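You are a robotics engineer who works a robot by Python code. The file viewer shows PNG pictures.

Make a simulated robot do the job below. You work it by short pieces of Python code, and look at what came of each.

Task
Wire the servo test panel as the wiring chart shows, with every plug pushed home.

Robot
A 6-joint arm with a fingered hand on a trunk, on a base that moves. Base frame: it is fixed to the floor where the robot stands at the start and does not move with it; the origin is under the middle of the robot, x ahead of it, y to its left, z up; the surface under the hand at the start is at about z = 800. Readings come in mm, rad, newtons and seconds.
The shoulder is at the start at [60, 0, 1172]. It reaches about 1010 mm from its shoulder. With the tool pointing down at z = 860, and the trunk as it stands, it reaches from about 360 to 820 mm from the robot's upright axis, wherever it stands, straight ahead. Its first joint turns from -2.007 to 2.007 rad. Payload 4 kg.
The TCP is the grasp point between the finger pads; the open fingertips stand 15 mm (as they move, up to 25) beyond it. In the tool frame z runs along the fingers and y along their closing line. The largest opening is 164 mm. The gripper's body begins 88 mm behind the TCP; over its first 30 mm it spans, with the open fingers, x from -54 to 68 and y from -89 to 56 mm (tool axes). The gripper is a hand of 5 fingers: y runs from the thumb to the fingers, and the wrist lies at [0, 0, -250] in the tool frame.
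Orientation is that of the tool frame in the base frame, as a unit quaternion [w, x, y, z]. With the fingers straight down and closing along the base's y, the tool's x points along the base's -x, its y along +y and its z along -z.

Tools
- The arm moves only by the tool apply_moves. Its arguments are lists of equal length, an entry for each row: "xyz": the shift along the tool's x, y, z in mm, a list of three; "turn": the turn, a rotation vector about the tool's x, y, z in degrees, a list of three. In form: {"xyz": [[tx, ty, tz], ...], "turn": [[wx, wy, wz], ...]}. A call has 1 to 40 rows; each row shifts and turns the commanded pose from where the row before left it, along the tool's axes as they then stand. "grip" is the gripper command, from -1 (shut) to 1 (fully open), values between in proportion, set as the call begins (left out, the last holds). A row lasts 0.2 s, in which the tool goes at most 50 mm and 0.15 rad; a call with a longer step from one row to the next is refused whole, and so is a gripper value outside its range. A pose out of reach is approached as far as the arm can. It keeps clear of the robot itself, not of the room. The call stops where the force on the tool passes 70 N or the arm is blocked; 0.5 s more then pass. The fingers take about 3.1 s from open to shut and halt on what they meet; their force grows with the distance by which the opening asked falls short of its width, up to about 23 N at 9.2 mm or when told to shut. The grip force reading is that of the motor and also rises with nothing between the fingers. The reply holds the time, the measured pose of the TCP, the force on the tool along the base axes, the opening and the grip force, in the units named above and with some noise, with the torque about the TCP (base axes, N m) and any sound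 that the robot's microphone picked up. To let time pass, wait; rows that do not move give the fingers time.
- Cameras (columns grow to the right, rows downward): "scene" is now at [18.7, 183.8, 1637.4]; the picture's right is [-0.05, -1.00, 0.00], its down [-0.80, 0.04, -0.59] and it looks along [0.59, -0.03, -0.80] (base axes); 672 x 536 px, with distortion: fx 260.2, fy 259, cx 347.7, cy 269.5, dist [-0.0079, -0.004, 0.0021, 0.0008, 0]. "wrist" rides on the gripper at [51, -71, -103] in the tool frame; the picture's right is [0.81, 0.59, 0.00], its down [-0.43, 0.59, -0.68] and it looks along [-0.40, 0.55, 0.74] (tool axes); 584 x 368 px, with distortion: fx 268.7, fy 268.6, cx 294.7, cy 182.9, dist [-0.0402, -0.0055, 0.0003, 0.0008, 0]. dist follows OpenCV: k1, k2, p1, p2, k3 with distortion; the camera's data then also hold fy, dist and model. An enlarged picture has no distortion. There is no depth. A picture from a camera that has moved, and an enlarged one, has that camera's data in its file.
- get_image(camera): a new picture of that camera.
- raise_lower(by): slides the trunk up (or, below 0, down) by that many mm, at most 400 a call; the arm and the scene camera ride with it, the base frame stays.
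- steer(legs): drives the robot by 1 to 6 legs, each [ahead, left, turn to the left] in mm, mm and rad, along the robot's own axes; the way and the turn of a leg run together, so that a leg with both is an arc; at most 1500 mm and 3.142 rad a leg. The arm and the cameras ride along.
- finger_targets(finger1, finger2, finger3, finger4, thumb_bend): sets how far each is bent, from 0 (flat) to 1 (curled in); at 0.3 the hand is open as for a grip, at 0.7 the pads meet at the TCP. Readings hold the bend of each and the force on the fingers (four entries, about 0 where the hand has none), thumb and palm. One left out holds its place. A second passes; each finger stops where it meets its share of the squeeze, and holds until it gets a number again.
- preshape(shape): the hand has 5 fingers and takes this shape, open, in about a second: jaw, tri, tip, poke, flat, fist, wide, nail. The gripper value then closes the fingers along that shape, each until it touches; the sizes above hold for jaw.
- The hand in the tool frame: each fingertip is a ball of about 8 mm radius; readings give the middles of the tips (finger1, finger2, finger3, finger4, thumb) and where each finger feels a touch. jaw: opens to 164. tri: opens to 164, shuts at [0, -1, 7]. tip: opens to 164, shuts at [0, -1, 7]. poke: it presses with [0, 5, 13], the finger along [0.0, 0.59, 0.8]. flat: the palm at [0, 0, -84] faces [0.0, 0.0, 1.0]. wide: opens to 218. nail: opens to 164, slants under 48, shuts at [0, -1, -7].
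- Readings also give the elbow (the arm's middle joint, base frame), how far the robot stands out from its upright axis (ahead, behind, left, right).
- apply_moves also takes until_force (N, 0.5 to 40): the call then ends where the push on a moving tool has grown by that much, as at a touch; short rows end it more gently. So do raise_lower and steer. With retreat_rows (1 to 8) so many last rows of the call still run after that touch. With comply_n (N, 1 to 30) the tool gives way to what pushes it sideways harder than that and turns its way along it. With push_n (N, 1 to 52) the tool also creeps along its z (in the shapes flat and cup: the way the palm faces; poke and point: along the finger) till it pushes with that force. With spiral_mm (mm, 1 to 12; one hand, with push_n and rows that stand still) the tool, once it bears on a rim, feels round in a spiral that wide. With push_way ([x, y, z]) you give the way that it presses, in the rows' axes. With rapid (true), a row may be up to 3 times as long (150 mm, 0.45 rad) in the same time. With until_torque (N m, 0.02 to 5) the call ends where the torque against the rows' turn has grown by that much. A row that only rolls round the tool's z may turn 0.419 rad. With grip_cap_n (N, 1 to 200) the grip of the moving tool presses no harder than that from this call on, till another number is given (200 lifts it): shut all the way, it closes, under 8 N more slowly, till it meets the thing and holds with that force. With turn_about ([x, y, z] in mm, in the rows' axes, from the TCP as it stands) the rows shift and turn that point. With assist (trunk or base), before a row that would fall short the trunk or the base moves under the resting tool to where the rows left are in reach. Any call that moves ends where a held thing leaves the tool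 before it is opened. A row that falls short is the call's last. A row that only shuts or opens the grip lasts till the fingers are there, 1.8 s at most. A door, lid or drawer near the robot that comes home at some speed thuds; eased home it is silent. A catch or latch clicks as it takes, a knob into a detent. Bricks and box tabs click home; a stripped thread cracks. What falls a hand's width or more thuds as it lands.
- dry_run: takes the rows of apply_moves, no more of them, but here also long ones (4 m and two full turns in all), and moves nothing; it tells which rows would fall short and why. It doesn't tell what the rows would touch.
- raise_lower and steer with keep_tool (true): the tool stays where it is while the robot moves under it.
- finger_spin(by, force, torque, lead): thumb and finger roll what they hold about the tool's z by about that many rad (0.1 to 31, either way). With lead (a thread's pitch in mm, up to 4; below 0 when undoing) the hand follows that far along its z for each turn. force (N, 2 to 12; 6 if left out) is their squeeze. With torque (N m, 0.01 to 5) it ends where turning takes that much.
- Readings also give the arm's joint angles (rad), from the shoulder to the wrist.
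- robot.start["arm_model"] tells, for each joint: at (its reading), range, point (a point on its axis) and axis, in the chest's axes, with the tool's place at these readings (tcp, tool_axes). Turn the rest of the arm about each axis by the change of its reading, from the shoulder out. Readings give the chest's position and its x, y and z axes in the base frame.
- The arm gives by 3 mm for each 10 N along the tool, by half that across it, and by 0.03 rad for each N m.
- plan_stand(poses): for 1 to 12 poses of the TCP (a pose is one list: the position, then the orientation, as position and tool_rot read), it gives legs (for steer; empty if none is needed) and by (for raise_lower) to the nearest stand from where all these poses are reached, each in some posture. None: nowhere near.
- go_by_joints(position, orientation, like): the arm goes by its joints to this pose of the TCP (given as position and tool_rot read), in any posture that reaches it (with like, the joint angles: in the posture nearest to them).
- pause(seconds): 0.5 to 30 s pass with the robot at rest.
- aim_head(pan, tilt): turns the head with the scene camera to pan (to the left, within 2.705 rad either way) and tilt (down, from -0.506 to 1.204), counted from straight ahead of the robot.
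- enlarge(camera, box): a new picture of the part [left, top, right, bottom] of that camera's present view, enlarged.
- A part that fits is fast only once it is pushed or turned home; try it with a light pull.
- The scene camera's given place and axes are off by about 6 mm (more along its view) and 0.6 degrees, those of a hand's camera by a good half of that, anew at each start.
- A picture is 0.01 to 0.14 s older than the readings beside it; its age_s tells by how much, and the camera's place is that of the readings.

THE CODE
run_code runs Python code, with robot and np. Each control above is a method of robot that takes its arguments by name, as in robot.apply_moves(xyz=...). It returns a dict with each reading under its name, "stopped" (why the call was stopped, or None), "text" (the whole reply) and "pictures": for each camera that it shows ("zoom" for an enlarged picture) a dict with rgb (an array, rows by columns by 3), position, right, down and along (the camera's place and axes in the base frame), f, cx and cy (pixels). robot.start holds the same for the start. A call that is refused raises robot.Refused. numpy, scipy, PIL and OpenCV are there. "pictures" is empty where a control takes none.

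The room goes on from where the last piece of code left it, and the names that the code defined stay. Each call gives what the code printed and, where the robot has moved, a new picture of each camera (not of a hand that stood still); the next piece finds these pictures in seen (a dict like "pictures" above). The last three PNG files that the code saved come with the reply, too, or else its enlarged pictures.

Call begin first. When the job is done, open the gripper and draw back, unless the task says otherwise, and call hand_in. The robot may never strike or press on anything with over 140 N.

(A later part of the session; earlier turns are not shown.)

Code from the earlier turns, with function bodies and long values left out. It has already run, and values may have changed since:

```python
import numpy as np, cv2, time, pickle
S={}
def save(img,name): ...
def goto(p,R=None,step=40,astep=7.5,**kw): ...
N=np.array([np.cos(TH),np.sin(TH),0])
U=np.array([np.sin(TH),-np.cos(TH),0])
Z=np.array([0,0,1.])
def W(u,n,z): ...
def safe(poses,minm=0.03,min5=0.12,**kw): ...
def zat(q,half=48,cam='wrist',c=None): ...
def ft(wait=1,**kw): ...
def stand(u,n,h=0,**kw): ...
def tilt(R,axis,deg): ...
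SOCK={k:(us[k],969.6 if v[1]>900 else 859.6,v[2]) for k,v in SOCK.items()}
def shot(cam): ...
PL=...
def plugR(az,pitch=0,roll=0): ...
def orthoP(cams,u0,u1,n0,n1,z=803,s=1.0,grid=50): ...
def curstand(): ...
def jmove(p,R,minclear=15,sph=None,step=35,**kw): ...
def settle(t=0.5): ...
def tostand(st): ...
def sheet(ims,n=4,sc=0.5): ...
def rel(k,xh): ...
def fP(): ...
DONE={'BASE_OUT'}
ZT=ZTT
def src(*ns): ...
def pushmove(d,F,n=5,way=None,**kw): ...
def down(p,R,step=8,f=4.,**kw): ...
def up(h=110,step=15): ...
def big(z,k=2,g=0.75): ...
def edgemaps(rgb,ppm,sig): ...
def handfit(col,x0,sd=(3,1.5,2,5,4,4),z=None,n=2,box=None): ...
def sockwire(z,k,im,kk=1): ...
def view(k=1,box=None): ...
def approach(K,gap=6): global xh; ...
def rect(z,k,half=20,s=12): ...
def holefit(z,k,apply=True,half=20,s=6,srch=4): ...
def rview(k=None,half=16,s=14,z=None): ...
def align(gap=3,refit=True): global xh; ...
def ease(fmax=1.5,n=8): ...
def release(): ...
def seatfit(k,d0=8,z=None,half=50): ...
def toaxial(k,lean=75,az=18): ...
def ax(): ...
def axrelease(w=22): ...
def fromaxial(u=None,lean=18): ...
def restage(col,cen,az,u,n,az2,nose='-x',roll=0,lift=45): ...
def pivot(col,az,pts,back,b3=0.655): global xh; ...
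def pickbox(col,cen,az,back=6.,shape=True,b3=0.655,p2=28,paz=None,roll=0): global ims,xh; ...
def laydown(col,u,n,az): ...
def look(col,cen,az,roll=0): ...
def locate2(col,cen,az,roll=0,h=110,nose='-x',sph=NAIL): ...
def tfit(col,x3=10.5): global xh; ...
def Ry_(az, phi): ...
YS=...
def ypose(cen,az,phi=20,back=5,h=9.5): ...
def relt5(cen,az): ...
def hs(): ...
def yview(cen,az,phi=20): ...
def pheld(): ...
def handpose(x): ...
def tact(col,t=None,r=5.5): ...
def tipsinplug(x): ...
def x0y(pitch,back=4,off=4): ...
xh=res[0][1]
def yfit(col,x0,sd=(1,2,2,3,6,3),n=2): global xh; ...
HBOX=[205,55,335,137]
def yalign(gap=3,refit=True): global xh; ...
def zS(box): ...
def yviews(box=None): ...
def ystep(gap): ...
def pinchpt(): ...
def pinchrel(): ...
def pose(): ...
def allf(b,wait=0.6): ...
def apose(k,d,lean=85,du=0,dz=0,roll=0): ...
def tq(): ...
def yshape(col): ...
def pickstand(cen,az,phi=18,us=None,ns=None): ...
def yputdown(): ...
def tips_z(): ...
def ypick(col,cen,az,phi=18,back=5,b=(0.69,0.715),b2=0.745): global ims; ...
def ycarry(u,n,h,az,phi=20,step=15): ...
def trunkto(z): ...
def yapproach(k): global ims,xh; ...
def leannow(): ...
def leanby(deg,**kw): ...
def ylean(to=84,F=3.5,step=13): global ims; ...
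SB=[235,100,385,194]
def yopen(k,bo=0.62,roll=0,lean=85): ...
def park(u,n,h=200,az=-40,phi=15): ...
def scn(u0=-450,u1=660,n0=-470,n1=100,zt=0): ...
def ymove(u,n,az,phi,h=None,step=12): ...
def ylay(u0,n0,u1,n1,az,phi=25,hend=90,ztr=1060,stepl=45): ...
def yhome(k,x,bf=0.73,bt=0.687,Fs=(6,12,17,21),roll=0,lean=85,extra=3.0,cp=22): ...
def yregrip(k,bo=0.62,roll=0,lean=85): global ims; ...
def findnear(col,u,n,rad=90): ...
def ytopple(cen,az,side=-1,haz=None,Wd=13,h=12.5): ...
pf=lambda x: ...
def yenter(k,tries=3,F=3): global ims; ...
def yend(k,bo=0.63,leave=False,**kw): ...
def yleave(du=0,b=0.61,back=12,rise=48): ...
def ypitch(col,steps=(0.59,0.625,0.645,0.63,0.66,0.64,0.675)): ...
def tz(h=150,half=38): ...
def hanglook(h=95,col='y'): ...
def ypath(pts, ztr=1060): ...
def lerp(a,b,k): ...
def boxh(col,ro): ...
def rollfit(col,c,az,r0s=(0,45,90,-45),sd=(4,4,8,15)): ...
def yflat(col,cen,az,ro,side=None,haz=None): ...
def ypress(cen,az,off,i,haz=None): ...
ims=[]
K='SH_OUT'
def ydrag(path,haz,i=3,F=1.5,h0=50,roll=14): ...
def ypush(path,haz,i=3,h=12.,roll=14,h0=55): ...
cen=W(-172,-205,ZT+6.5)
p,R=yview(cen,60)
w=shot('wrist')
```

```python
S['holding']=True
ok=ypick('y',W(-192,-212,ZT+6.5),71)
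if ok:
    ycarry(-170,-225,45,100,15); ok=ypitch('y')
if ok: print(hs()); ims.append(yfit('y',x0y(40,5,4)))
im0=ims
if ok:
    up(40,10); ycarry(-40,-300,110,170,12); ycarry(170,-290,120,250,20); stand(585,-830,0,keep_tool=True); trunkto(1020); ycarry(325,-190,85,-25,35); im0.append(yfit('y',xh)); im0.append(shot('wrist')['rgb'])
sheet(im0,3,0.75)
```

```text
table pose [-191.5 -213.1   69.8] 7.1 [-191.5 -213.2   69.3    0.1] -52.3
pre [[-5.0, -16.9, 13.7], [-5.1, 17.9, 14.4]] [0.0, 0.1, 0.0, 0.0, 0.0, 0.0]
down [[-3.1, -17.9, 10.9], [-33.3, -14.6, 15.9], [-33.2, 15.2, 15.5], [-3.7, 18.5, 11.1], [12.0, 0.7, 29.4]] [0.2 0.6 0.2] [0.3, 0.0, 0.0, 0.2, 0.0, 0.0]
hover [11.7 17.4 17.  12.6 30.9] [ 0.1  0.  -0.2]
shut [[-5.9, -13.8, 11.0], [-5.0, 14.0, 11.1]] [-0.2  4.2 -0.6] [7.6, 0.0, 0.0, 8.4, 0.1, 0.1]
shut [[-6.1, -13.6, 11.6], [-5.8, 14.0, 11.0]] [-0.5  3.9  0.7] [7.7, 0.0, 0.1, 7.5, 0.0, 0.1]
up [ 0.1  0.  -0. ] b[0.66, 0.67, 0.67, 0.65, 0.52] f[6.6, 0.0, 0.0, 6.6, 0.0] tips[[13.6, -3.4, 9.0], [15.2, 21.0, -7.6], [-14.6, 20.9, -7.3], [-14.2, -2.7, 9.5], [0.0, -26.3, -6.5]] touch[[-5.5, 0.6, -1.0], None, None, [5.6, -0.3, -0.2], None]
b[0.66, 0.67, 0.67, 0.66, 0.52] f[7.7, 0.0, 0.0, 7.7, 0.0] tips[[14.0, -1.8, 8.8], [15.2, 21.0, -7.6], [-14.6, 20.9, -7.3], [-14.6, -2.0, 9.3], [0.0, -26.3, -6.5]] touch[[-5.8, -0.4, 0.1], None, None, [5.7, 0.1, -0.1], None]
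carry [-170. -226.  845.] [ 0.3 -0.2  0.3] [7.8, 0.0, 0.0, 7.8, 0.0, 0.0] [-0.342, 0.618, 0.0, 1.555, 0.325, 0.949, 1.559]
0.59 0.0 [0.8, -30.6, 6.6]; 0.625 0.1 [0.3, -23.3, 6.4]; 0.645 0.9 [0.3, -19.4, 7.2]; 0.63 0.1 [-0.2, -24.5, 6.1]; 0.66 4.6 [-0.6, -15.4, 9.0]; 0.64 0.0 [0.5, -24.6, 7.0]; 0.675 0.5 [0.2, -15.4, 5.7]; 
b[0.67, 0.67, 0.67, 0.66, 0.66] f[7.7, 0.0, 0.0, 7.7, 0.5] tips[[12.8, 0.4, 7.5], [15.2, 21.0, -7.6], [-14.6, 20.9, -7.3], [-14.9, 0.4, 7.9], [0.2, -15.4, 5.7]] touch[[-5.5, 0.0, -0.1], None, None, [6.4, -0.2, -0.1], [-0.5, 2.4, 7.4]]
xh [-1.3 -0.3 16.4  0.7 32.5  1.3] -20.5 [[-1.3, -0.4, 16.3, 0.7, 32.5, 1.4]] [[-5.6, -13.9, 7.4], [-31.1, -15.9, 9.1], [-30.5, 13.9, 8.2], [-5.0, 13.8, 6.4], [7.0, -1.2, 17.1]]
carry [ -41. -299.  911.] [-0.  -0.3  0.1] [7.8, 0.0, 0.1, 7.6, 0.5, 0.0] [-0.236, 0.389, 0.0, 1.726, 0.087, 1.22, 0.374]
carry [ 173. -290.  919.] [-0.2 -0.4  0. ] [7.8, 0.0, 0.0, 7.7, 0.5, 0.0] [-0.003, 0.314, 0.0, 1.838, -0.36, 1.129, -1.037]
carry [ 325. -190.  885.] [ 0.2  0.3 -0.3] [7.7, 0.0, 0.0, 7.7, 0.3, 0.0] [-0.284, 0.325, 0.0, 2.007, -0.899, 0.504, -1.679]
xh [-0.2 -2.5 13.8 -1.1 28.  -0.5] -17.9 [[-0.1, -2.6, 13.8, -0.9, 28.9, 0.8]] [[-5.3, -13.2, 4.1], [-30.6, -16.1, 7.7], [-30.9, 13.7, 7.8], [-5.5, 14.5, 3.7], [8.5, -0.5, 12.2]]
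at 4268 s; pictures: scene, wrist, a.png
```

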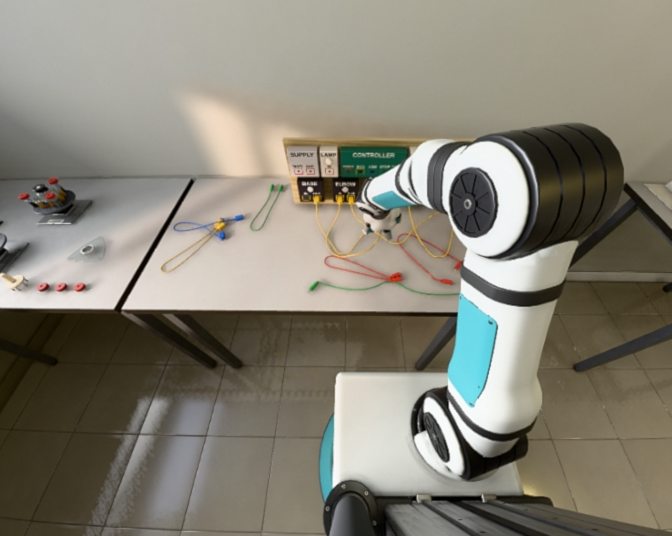

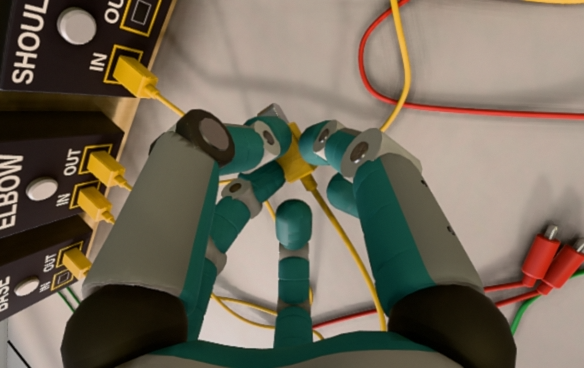

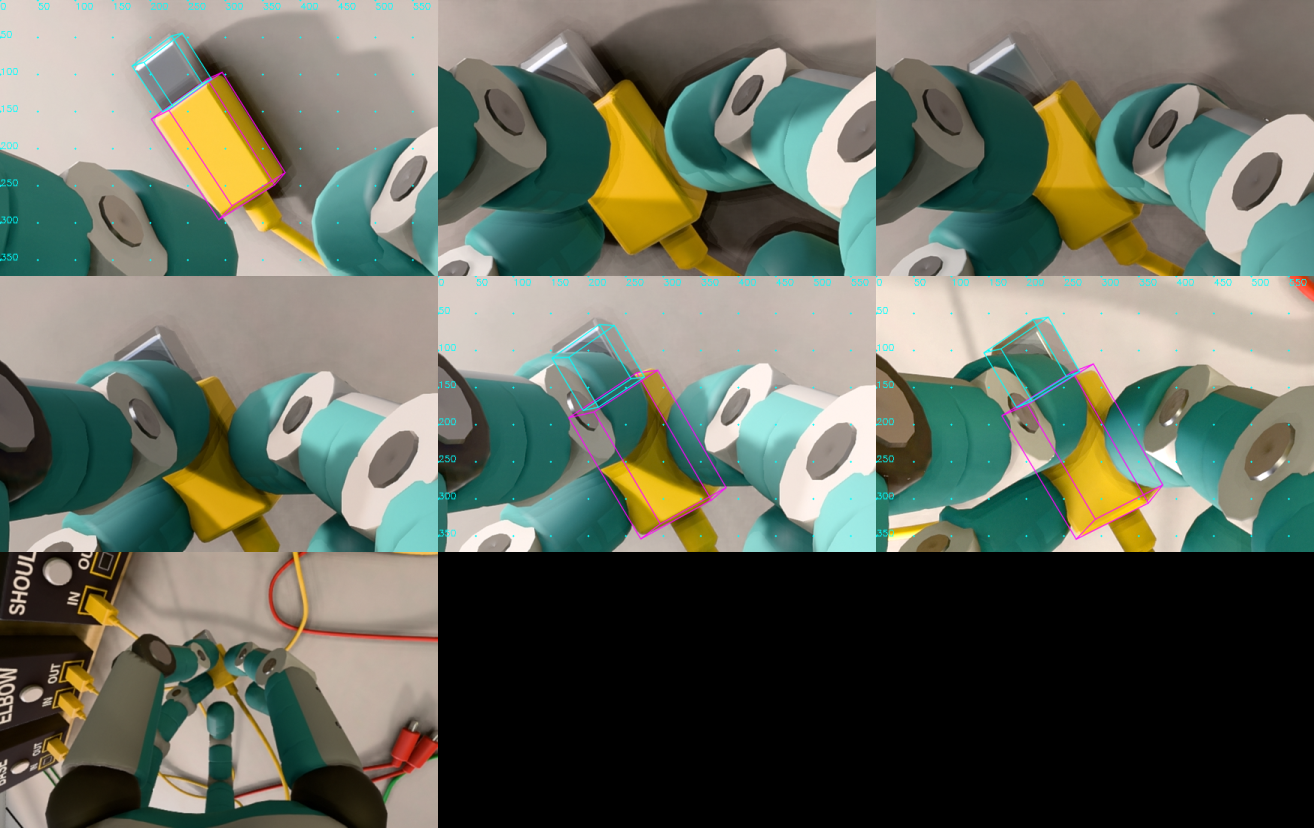

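```python
print(curstand()); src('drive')
def standk(u,n=-830):
    for i in range(3):
        u0,n0,h0,_=curstand()
        if abs(u-u0)<20 and abs(n-n0)<20 and abs(h0)<0.05: return
        r=stand(u,n,0,keep_tool=True); print('stand',None if r is None else r['stopped'],np.round(curstand(),2))
standk(585)
ft(thumb_bend=0.688,wait=0.5); print(hs()); ims=[yfit('y',xh+[0,2,1,0,8,0])]; sheet(ims,2,1)
```

```text
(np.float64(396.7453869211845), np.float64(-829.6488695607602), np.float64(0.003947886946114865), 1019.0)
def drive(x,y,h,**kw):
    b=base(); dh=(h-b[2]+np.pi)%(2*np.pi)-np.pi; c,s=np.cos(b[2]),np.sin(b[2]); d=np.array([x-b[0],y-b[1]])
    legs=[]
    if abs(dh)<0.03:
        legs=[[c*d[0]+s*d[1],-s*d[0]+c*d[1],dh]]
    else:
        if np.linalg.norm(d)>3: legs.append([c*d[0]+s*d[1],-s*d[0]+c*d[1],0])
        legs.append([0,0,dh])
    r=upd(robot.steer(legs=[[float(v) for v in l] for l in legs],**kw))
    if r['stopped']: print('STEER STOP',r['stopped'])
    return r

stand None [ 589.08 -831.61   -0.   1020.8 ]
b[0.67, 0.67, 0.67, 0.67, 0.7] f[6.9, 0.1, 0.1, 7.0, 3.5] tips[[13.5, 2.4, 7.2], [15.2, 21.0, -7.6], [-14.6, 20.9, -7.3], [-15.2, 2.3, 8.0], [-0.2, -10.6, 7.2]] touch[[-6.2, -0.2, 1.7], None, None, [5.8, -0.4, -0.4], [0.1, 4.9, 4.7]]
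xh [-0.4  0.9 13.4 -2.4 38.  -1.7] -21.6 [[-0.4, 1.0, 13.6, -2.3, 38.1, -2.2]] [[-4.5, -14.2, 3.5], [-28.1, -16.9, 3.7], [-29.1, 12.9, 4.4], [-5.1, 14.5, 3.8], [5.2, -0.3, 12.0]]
at 4273 s; pictures: scene, wrist, a.png
```

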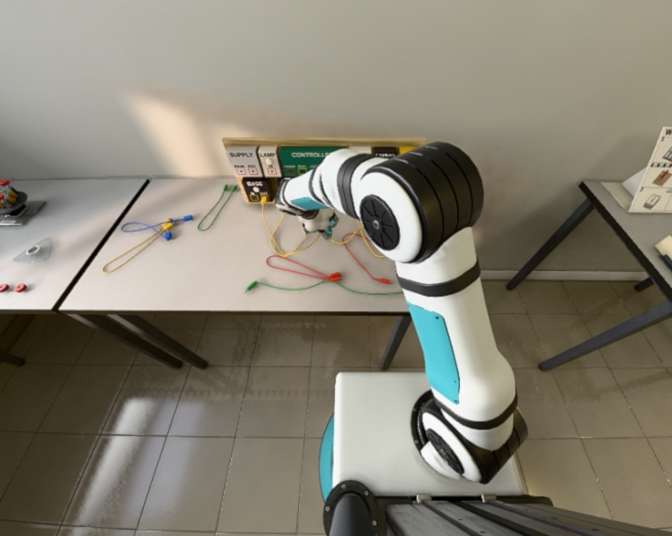

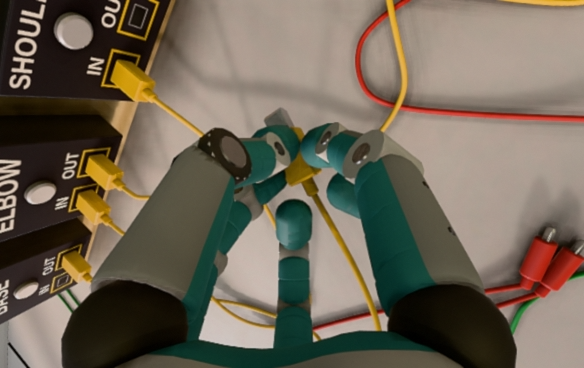

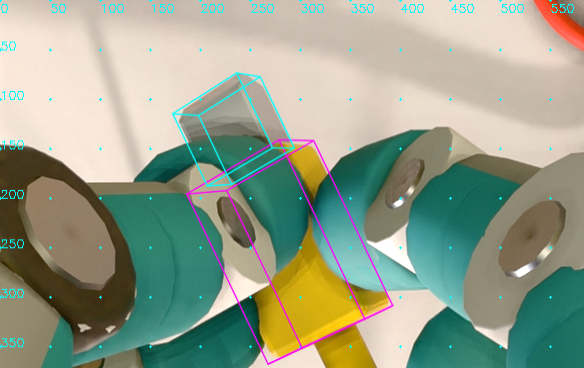

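```python
def yenter(k,tries=3,F=3,dmin=1.2):
    global ims
    ims=[]
    for i in range(tries):
        r0=rel(k,xh); d=-U*r0[0]-Z*(r0[1]-S.get('dzs',0))*0.7
        if np.linalg.norm(d)>0.5: goto(S['p']+d+N*min(0,-r0[2]-0.8)); settle(0.5)
        r=goto(S['p']+N*6.5,step=1.0,until_force=1.5); pushmove(Z*0,F,6); settle(0.5)
        yfit(SOCK[k][2],xh,sd=(.7,1,1,1.5,2,1.5),n=1); g=holefit(zS(HBOX),k); r1=rel(k,xh); print('enter',bool(r['stopped']),r1,fP(),S['r']['finger forces'])
        ims+=yviews()
        if r1[2]>dmin and abs(r1[0])<1.8 and abs(r1[1])<3: return True
        if i==tries-1 or r1[2]>2.5: break
        goto(S['p']-N*(r1[2]+2.5)); settle(0.6); yfit(SOCK[k][2],xh,sd=(.7,1,1,1.5,2,1.5),n=1); holefit(zS(HBOX),k)
    return False
yapproach(K); ok=yenter(K); im0=ims[-2:]
if ok: ylean(F=4)
sheet(im0+ims,3,0.75)
```

```text
loc ['SH_OUT'] du,dn,dz,dth [0.501 0.534 0.001 0.   ] sd [0.41 0.55 0.7 ] res 0.0
xh [-0.5  1.3 13.9 -2.9 38.  -1.9] -21.7 [[-0.5, 1.4, 14.0, -3.0, 37.9, -1.9]] [[-4.3, -14.3, 4.2], [-27.9, -17.3, 4.3], [-29.2, 12.5, 5.1], [-5.2, 14.4, 4.6], [4.6, -0.6, 11.7]]
no frames
xh [-0.5  1.6 14.2 -2.3 37.7 -2.2] -24.2 [] [[-4.4, -14.3, 4.5], [-28.1, -17.0, 4.7], [-29.0, 12.8, 5.7], [-5.0, 14.4, 5.0], [4.7, -0.7, 12.0]]
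hole apparent -0.9,-3.3 score 66,74 -> du 0.6 dn -1.1 dz -0.1
was [-0.24 -0.14 -4.43] now [ 0.32  0.56 -2.11] [0.1 0.  0.4]
hole apparent 0.6,2.1 score 89,75 -> du -0.3 dn 0.6 dz 0.0
was [ 0.61  0.56 -2.74] now [-0.22 -1.16 -2.39] [ 0.  -0.3 -0.1]
hole apparent -1.1,-2.8 score 66,72 -> du 0.1 dn -0.8 dz -0.0
[-0.35 -1.16 -1.54]
xh [-0.7  2.2 14.  -3.3 37.8 -1.9] -26.4 [] [[-3.9, -14.3, 4.7], [-27.1, -17.6, 4.9], [-28.5, 12.1, 5.8], [-4.5, 14.1, 5.2], [3.3, -1.6, 12.3]]
hole apparent 1.1,3.7 score 89,48 -> du -0.5 dn 1.0 dz 0.0
enter True [0.87 0.44 0.55] [-0.2  1.  -2.9] [7.2, 0.0, 0.0, 7.6, 3.3, 0.0]
xh [-0.8  2.8 14.8 -3.  39.1 -2.3] -24.5 [] [[-3.8, -14.1, 5.6], [-27.4, -17.6, 5.2], [-28.7, 12.1, 6.3], [-4.7, 14.0, 6.2], [2.9, -1.9, 13.4]]
hole apparent 0.7,1.3 score 86,73 -> du 0.1 dn 0.4 dz 0.0
xh [-1.1  2.1 15.3 -2.1 39.  -1.8] -25.6 [] [[-4.8, -14.4, 5.6], [-28.4, -17.5, 5.3], [-29.3, 12.2, 6.1], [-4.2, 13.6, 7.5], [7.4, -1.2, 16.5]]
hole apparent 0.1,-3.3 score 50,11 -> du 1.6 dn -0.9 dz -0.0
enter True [-0.77 -0.51  2.01] [-0.4  0.2 -2.6] [7.6, 0.0, 0.1, 7.7, 0.0, 0.0]
38 [ -2.  -28.8   5.4] [ 0.3 -0.3 -2.6] [7.7, 0.0, 0.1, 7.7, 0.1, 0.0] [-0.56, 0.361, -2.299]
50 [ -1.3 -26.2   6.4] [-0.2 -0.6 -2.5] [7.6, 0.0, 0.1, 7.6, 0.0, 0.0] [-1.691, 0.278, -1.161]
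64 [ -1.2 -24.9   7.1] [ 0.4 -0.8 -3.5] [8.0, 0.1, 0.0, 7.7, 0.0, 0.0] [-2.379, 0.525, -0.464]
76 [ -1.4 -23.7   5.2] [ 0.1 -1.8 -3.1] [8.2, 0.0, 0.0, 8.0, 0.0, 0.1] [-2.578, 0.836, -0.251]
84 [ -1.7 -22.5   5.5] [ 0.6 -0.6 -4.6] [8.8, 0.0, 0.1, 8.2, 0.1, 0.0] [-2.627, 1.025, -0.195]
at 4308 s; pictures: scene, wrist, a.png
```

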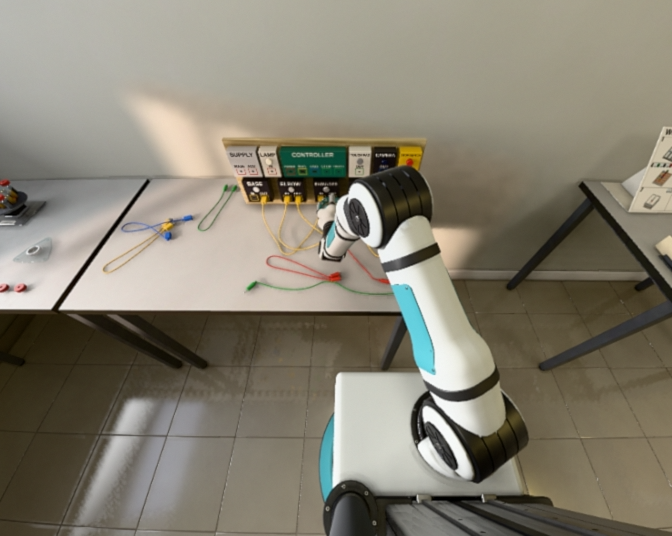

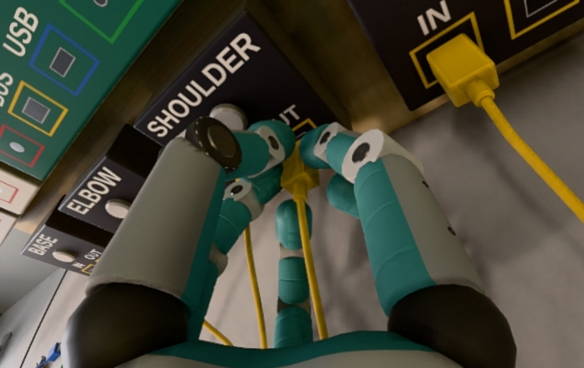

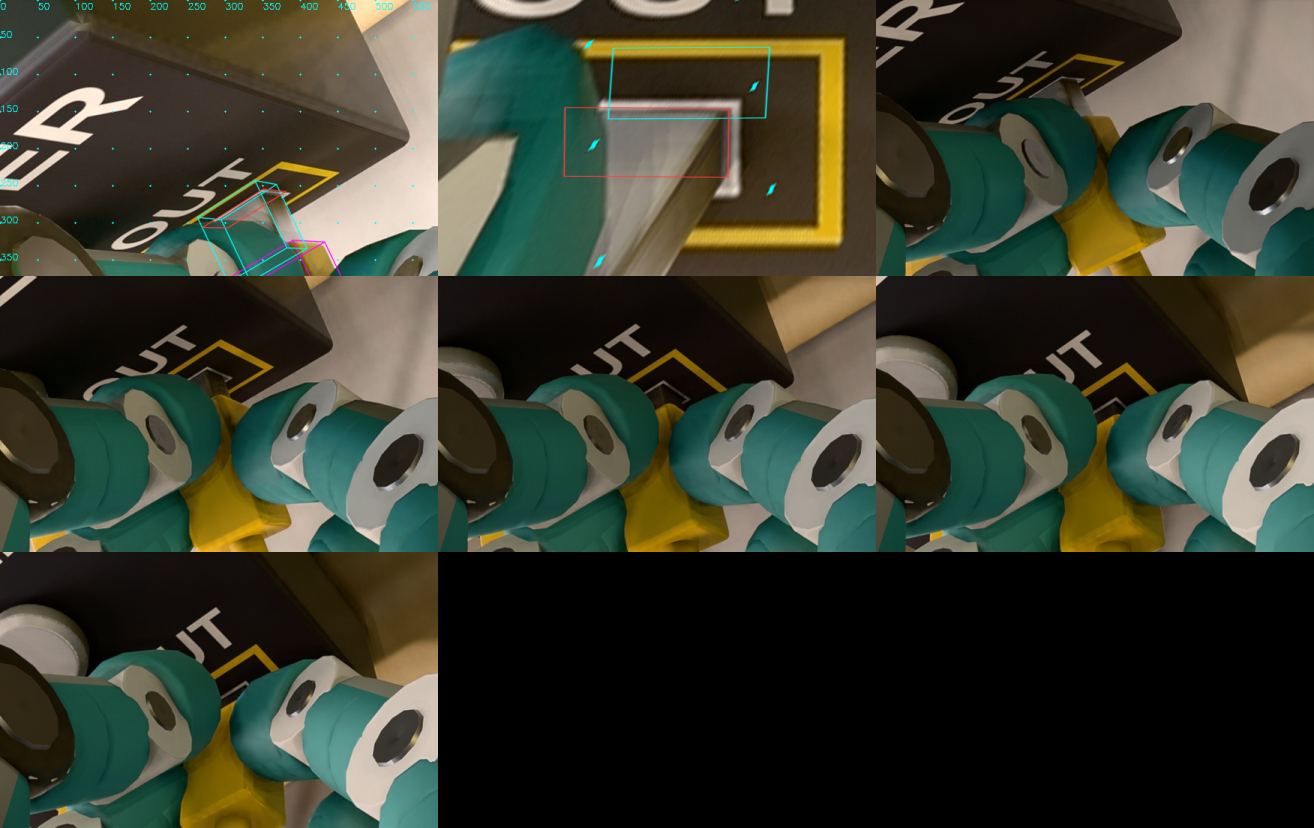

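```python
ok=yend(K)
if ok: print(yleave(du=8),len(DONE))
```

```text
pinch [ -2.3 -22.2   6.1] [ 0.5 -0.8 -4.9]
open [0.1, 0.0, 0.1, 0.0, 0.0, 0.1] [ 0.3  0.3 -0.1]
[0.1, 0.1, 0.0, 0.1, 0.0, 0.0]
hole apparent -2.0,1.3 score 39,63 -> du -2.6 dn 1.5 dz 0.4
seat [ 8.4 -1.7  2.6 -0.  -1.2  1.1] -25.4 of 12.0
[  0.1 -35.5   0.6]
b[0.65, 0.66, 0.66, 0.66, 0.68] f[5.5, 4.5, 4.8, 4.9, 5.9] tips[[14.8, -4.9, 8.5], [7.8, 11.7, 8.9], [-7.6, 12.3, 9.3], [-14.0, -4.1, 8.8], [0.7, -11.8, 6.2]] touch[[-6.3, -0.4, 1.3], [0.6, -5.7, 0.4], [-0.6, -6.7, -0.7], [6.0, 0.3, -0.3], [-1.0, 4.0, 1.7]] [ 0.   0.  -3.7] [  6. -20.  40.]
6 [ 0.2  0.2 -6. ] [-58. -10.  18.] [ -0.3 -36.1  -0.2] [5.6, 4.6, 4.9, 5.3, 6.7, 0.1]
12 [-0.1  0.1 -8.7] [  3. -20.  20.] [  0.3 -31.9  -0.4] [5.3, 4.4, 4.8, 5.4, 5.6, 0.0]
HEARD 4327.5 snap
17 [  1.5   0.1 -12.5] [ 27. -40. -24.] [  0.2 -26.4   0.5] [6.1, 4.8, 4.9, 5.1, 4.8, 0.0]
home [  0.9  -0.1 -11.9] [  1.1 -24.    0.1]
OK True
open [0.0, 0.0, 0.1, 6.6, 0.0, 0.0] [ 3.4  2.7 -3.9]
hole apparent -0.9,-0.4 score 23,62 -> du -0.7 dn -0.5 dz -0.1
seat [12.1  0.8 -0.3 -0.2  0.3 -0.5] -33.1 of 12.0
True 8
at 4348 s; pictures: scene, wrist, a.png
```

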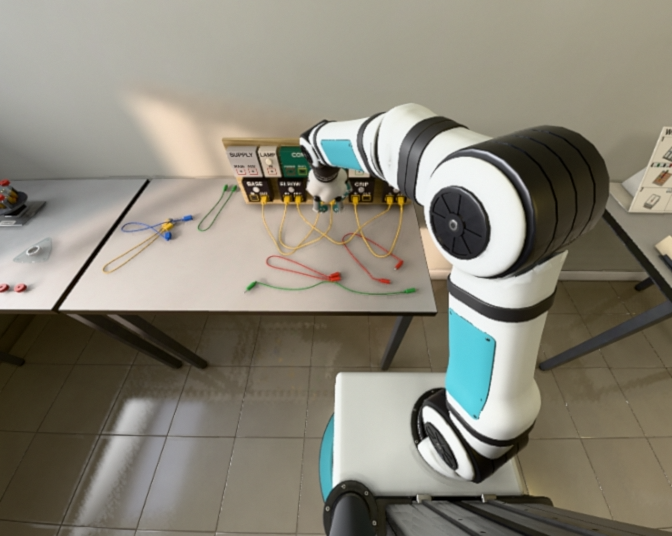

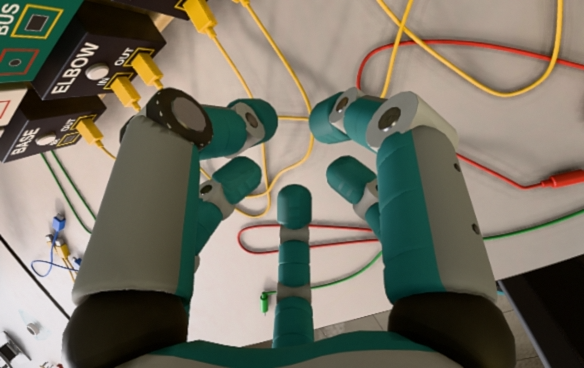

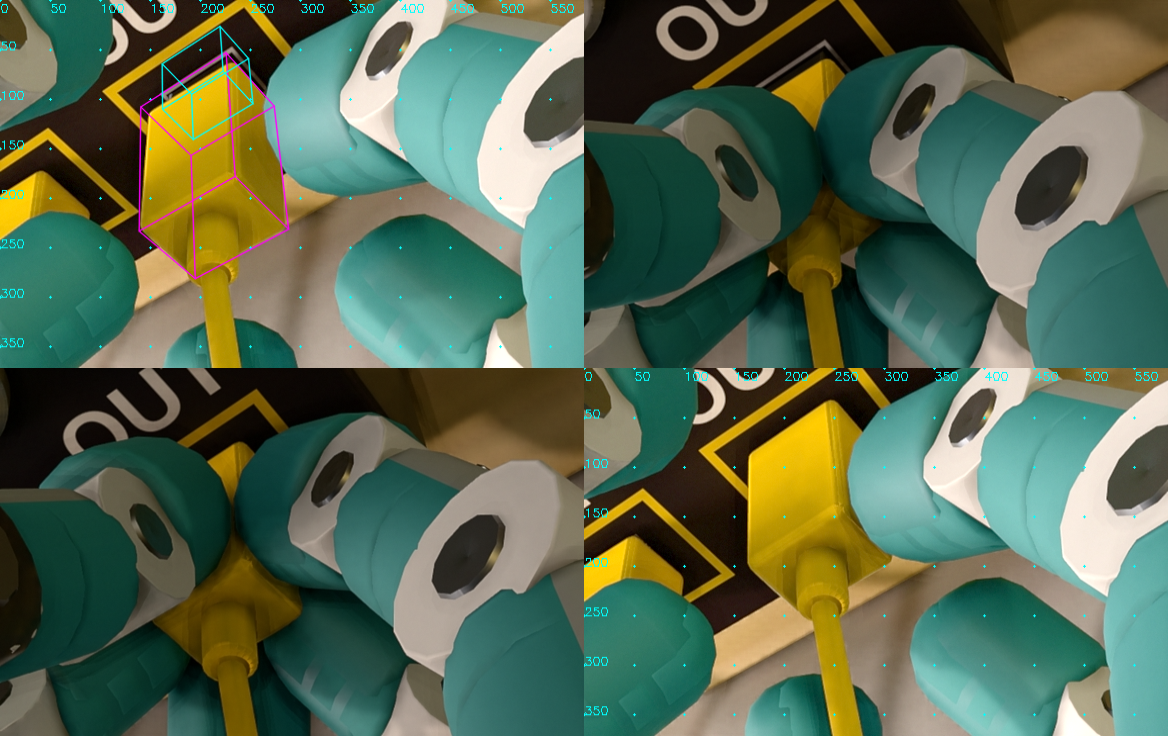

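```python
def yopen(k,bo=0.645,roll=0,lean=85):
    pushmove(Z*0,1,5); settle(); allf(bo); print('open',S['r']['finger forces'],fP())
    p,R=apose(k,41,lean,roll=roll); r=goto(p,R,step=3,until_force=3); ft(thumb_bend=0.57,finger1=0.62,finger4=0.62,wait=0.5)
    z=zS(SB); x=seatfit(k,PL[SOCK[k][2]]['tip']-1,z=z); ims.append(big(z,1)); return x
def yend(k,bo=0.632,**kw):
    x=yregrip(k,bo); ok=False
    if x[0]>2.5:
        ok=yhome(k,x,**kw); print('OK',ok); x=yopen(k)
    sheet(ims,2,1); return ok
yshape('b'); stand(-60,-830,0); park(40,-280,200,250,10)
c=shot('scene'); z=zat(W(-280,-200,ZT),62,'scene',c); save(orthoP([c,z],-470,-60,-400,-20,ZT+5,2.6),'a.png')
```

```text
b[0.63, 0.67, 0.66, 0.63, 0.52] f[0.0, 0.1, 0.0, 0.0, 0.0] tips[[20.9, -7.6, 6.9], [15.3, 20.6, -7.7], [-15.1, 21.5, -7.1], [-22.7, -6.9, 6.8], [-0.5, -26.3, -7.2]] touch[None, None, None, None, None]
at 4369 s; pictures: scene, wrist, a.png
```

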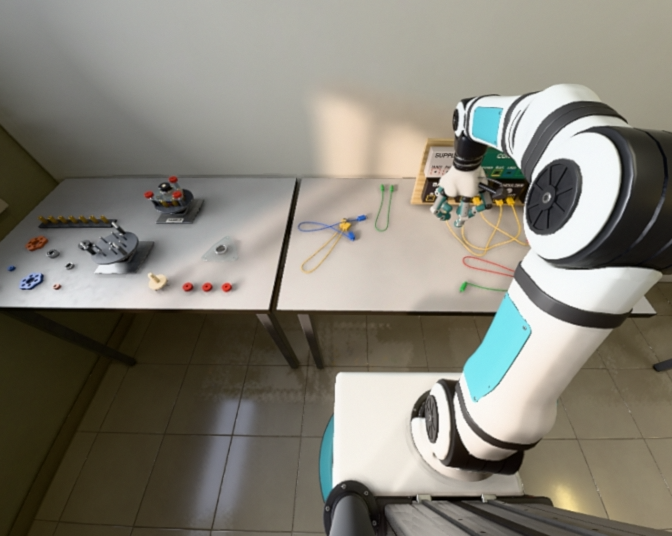

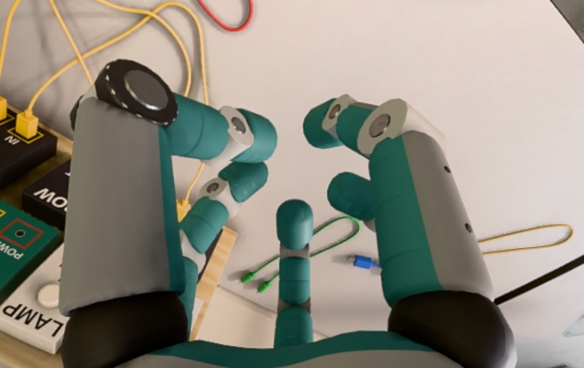

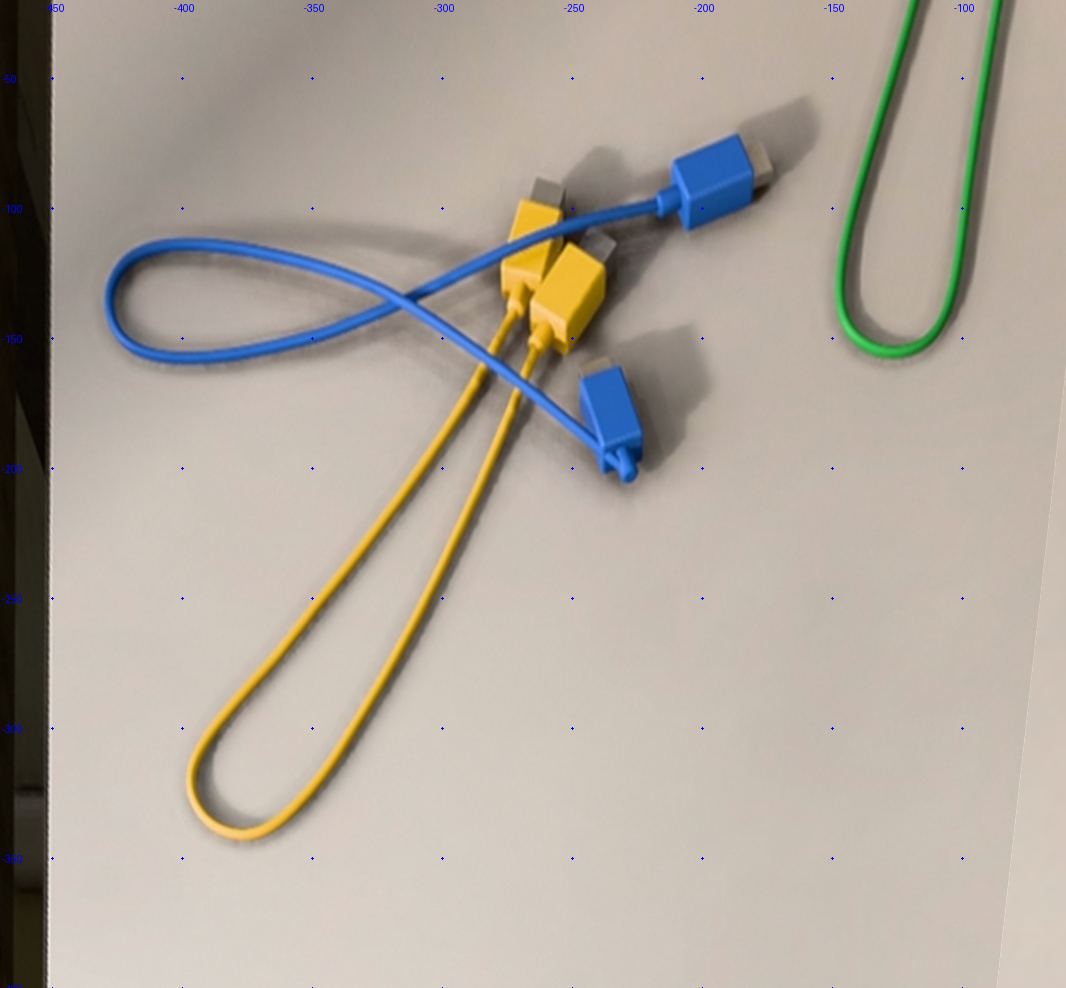

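```python
K='USB'; S['holding']=True; cen=W(-197,-92,ZT+6.4); tostand(pickstand(cen,-68))
ok=ypick('b',cen,-68) and ypitch('b')
if ok:
    print(hs()); ims.append(yfit('b',x0y(40,5,4)))
    up(70,10); ycarry(-120,-220,170,-100,18); ims.append(scn(-470,100,-450,0,50)); ycarry(60,-340,170,-100,18); ims.append(scn(-470,100,-450,0,50))
sheet(ims,3,0.75)
```

```text
(np.float64(0.22), (np.float64(-62.56247560490259), np.float64(-833.5783673698331), 0, 1019.9), array([-0.33,  0.92,  0.  ,  1.13, -0.35,  1.1 , -1.46]))
table pose [-204.5  -89.6  -66.7] 13.8 [-204.8  -89.4  -66.6   -0.5] -42.9
pre [[-4.1, -17.7, 14.0], [-3.8, 18.4, 13.9]] [0.0, 0.1, 0.0, 0.1, 0.1, 0.0]
down [[-6.1, -15.9, 10.3], [-34.7, -15.3, 16.7], [-35.4, 15.1, 15.9], [-5.3, 19.7, 11.1], [10.0, 0.6, 31.0]] [ 0.1  2.8 -0.5] [2.7, 0.0, 0.0, 1.8, 0.1, 0.0]
hover [10.5 16.8 16.  11.5 31.5] [-0.2  0.3  0.2]
shut [[-6.3, -11.5, 9.9], [-6.2, 15.8, 10.0]] [ 0.7  5.  -0.7] [9.2, 0.1, 0.0, 10.7, 0.1, 0.1]
shut [[-7.1, -13.3, 9.8], [-7.8, 14.7, 10.4]] [1.5 4.7 0.7] [10.2, 0.0, 0.1, 9.6, 0.0, 0.0]
up [ 0.  -0.2  0.4] b[0.66, 0.67, 0.66, 0.66, 0.52] f[6.4, 0.1, 0.0, 6.5, 0.0] tips[[13.8, -2.6, 9.2], [15.3, 20.6, -7.7], [-15.1, 21.5, -7.1], [-15.0, -1.5, 9.3], [0.2, -25.4, -7.9]] touch[[-5.4, -0.1, 0.1], None, None, [6.6, 0.2, 0.2], None]
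b[0.66, 0.67, 0.66, 0.66, 0.52] f[7.6, 0.0, 0.1, 7.7, 0.1] tips[[13.8, -2.6, 9.2], [15.3, 20.6, -7.7], [-15.1, 21.5, -7.1], [-14.2, -1.6, 9.0], [0.2, -25.4, -7.9]] touch[[-6.2, 1.0, -0.2], None, None, [5.7, -0.6, 0.0], None]
0.59 0.1 [0.0, -29.2, 5.2]; 0.625 0.3 [-0.2, -24.9, 6.0]; 0.645 3.3 [0.3, -17.7, 7.6]; 0.63 0.2 [0.1, -25.7, 7.0]; 0.66 0.0 [0.4, -17.0, 5.8]; 0.64 0.0 [0.1, -20.7, 6.0]; 0.675 0.8 [0.3, -13.7, 6.4]; 
b[0.67, 0.67, 0.66, 0.67, 0.67] f[7.6, 0.1, 0.0, 7.6, 0.8] tips[[12.3, 0.2, 8.8], [15.3, 20.6, -7.7], [-15.1, 21.5, -7.1], [-14.4, -1.1, 7.9], [0.3, -13.7, 6.4]] touch[[-4.0, -1.8, -1.5], None, None, [5.3, 0.6, 0.0], [-0.5, 5.0, 4.1]]
xh [-0.9 -2.4 14.8 -0.8 50.2 -0.5] -18.9 [[-0.9, -2.4, 14.8, -0.7, 50.2, -0.6]] [[-6.1, -13.3, 1.7], [-31.8, -16.5, -3.5], [-32.3, 13.9, -4.3], [-6.3, 13.4, 3.5], [0.8, -1.3, 14.0]]
carry [-120. -222.  970.] [-0.1 -0.  -0.1] [7.5, 0.0, 0.1, 7.5, 0.8, 0.0] [-0.23, 0.454, 0.0, 1.491, -0.295, 1.339, -1.072]
carry [  60. -339.  966.] [-0.  -0.3 -0. ] [7.6, 0.0, 0.0, 7.7, 0.7, 0.0] [0.103, 0.103, 0.0, 1.974, -0.351, 1.11, -1.326]
at 4415 s; pictures: scene, wrist, a.png
```

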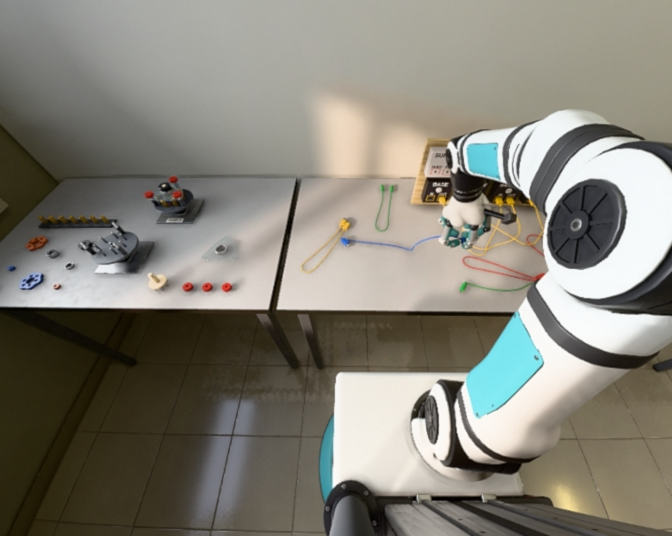

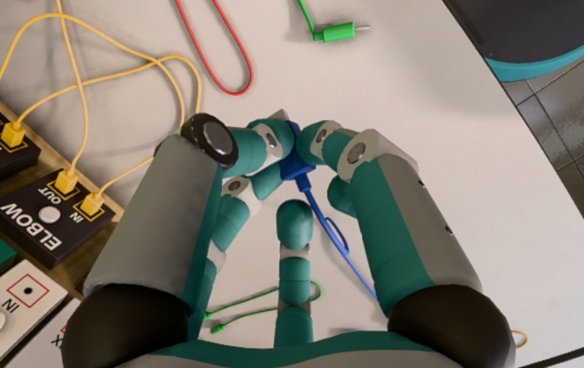

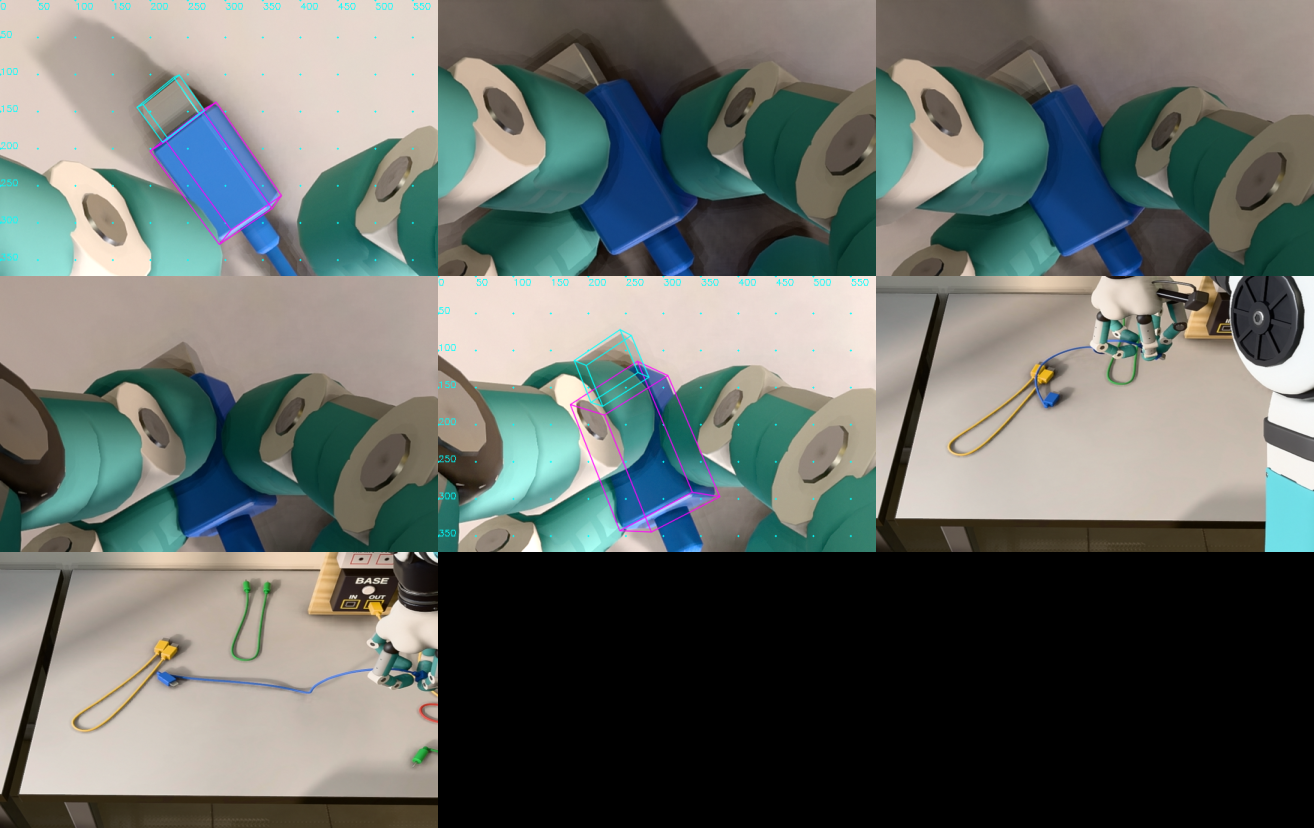

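```python
standk(250); ycarry(300,-390,150,-95,20); ims=[scn(-470,300,-470,0,50)]
ycarry(290,-260,180,-60,25); standk(530); trunkto(1130); ycarry(275,-190,190,-25,40); im0=ims+[yfit('b',xh)]
yapproach(K); sheet(im0+ims,3,0.75)
```

```text
stand None [ 255.25 -828.2     0.   1019.2 ]
carry [ 300. -390.  950.] [-0.1  0.2 -0.1] [7.6, 0.0, 0.0, 7.5, 0.7, 0.0] [-0.099, -0.028, 0.0, 2.175, -0.384, 1.094, -1.189]
carry [ 290. -260.  978.] [-0.   0.2 -0.2] [7.5, 0.0, 0.0, 7.6, 0.7, 0.1] [-0.12, 0.134, 0.0, 1.936, -0.503, 0.953, -1.7]
stand None [ 527.87 -831.67    0.   1020.2 ]
trunk None 1127.2
carry [ 276. -190.  990.] [ 0.3 -0.2  0.1] [7.6, 0.1, 0.0, 7.6, 0.5, 0.0] [-0.63, 0.508, 0.0, 1.775, -0.981, 0.747, -1.361]
xh [-1.2 -2.1 15.9  0.1 52.8  0.1] -27.4 [[-1.2, -2.1, 15.9, 0.0, 52.7, 0.0]] [[-7.1, -13.4, 2.4], [-32.6, -16.4, -3.8], [-32.6, 14.0, -5.0], [-6.9, 13.3, 4.0], [1.1, -1.1, 15.4]]
loc ['LAMP', 'BUS', 'USB'] du,dn,dz,dth [ 3.042 -1.215  0.612 -0.   ] sd [0.38 0.45 0.43] res 0.4
xh [-1.5 -1.7 16.  -2.1 48.4  2. ] -23.9 [[-1.2, -1.3, 16.4, -0.8, 48.0, 1.5]] [[-6.1, -13.9, 3.9], [-31.9, -17.9, -0.3], [-33.2, 12.4, -2.4], [-6.9, 12.9, 4.5], [2.5, -0.8, 15.8]]
loc ['USB', 'STOP'] du,dn,dz,dth [-1.418  0.354  0.064 -0.   ] sd [0.25 0.44 0.62] res 0.1
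xh [-1.3 -1.8 15.9 -2.9 47.6  2.3] -14.1 [] [[-5.9, -13.8, 3.9], [-31.7, -18.3, 0.1], [-33.4, 12.0, -2.2], [-7.1, 12.9, 4.4], [2.7, -0.6, 15.6]]
hole apparent 0.4,-1.5 score 36,50 -> du 1.0 dn -0.8 dz -0.1
was [ 0.92  1.78 -5.78] now [-1.1  -0.07 -1.02] [-0.4 -0.7 -0.2]
hole apparent 0.8,4.0 score 53,43 -> du -0.6 dn 1.9 dz 0.1
was [-0.46 -0.07 -2.89] now [-0.69  0.53 -2.36] [-0.2  0.2  0.1]
hole apparent -0.3,-0.1 score 33,46 -> du -0.3 dn -0.0 dz -0.0
[-0.43  0.53 -2.31]
at 4449 s; pictures: scene, wrist, a.png
```

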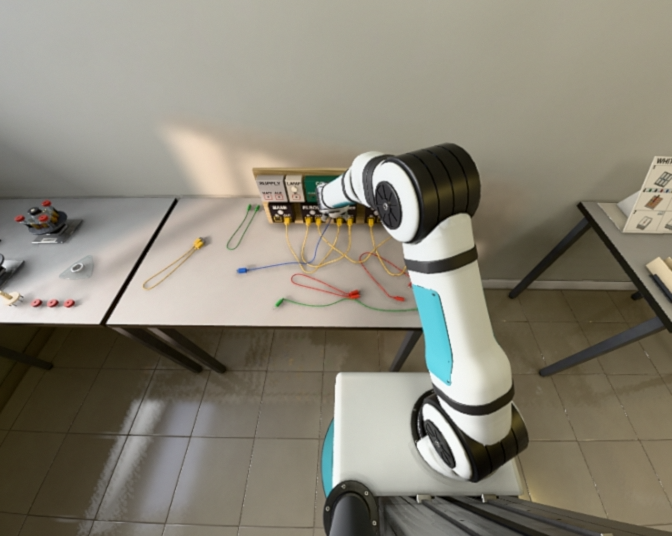

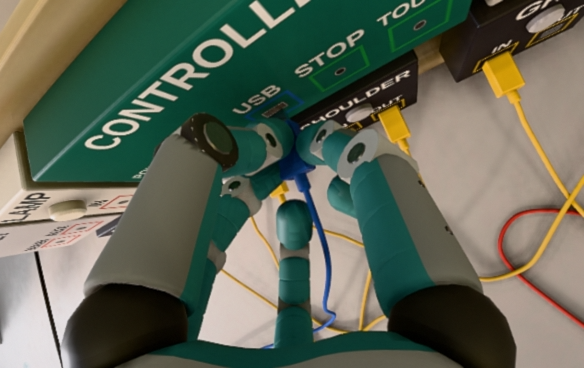

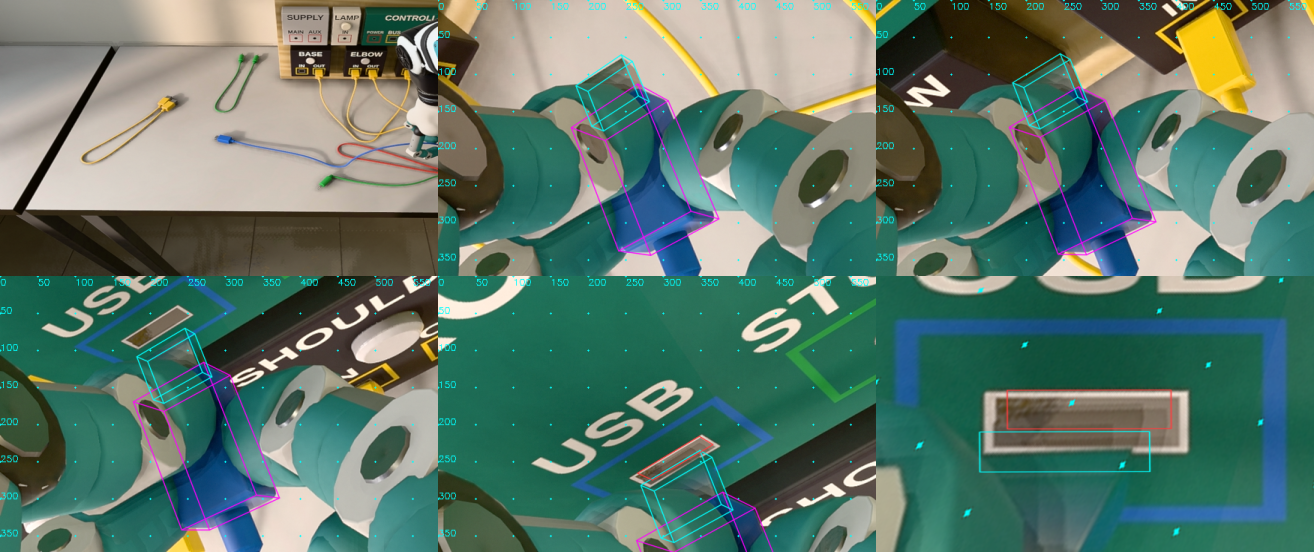

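```python
ok=yenter(K,tries=1); print(ok); z=zS([235,85,315,135]); ims.append(big(z,1)); sheet(ims,2,1)
```

```text
xh [-1.2 -1.5 15.2 -3.6 47.5  2. ] -10.0 [] [[-5.0, -13.7, 3.5], [-30.7, -18.4, -0.2], [-32.7, 11.9, -2.3], [-6.4, 13.0, 4.2], [3.4, -0.3, 14.5]]
hole apparent -1.0,0.7 score 18,21 -> du -1.3 dn 0.3 dz 0.0
enter True [ 1.83  0.33 -0.42] [-0.2  0.2 -2.4] [8.1, 0.1, 0.0, 8.1, 0.3, 0.0]
False
at 4454 s; pictures: scene, wrist, a.png
```

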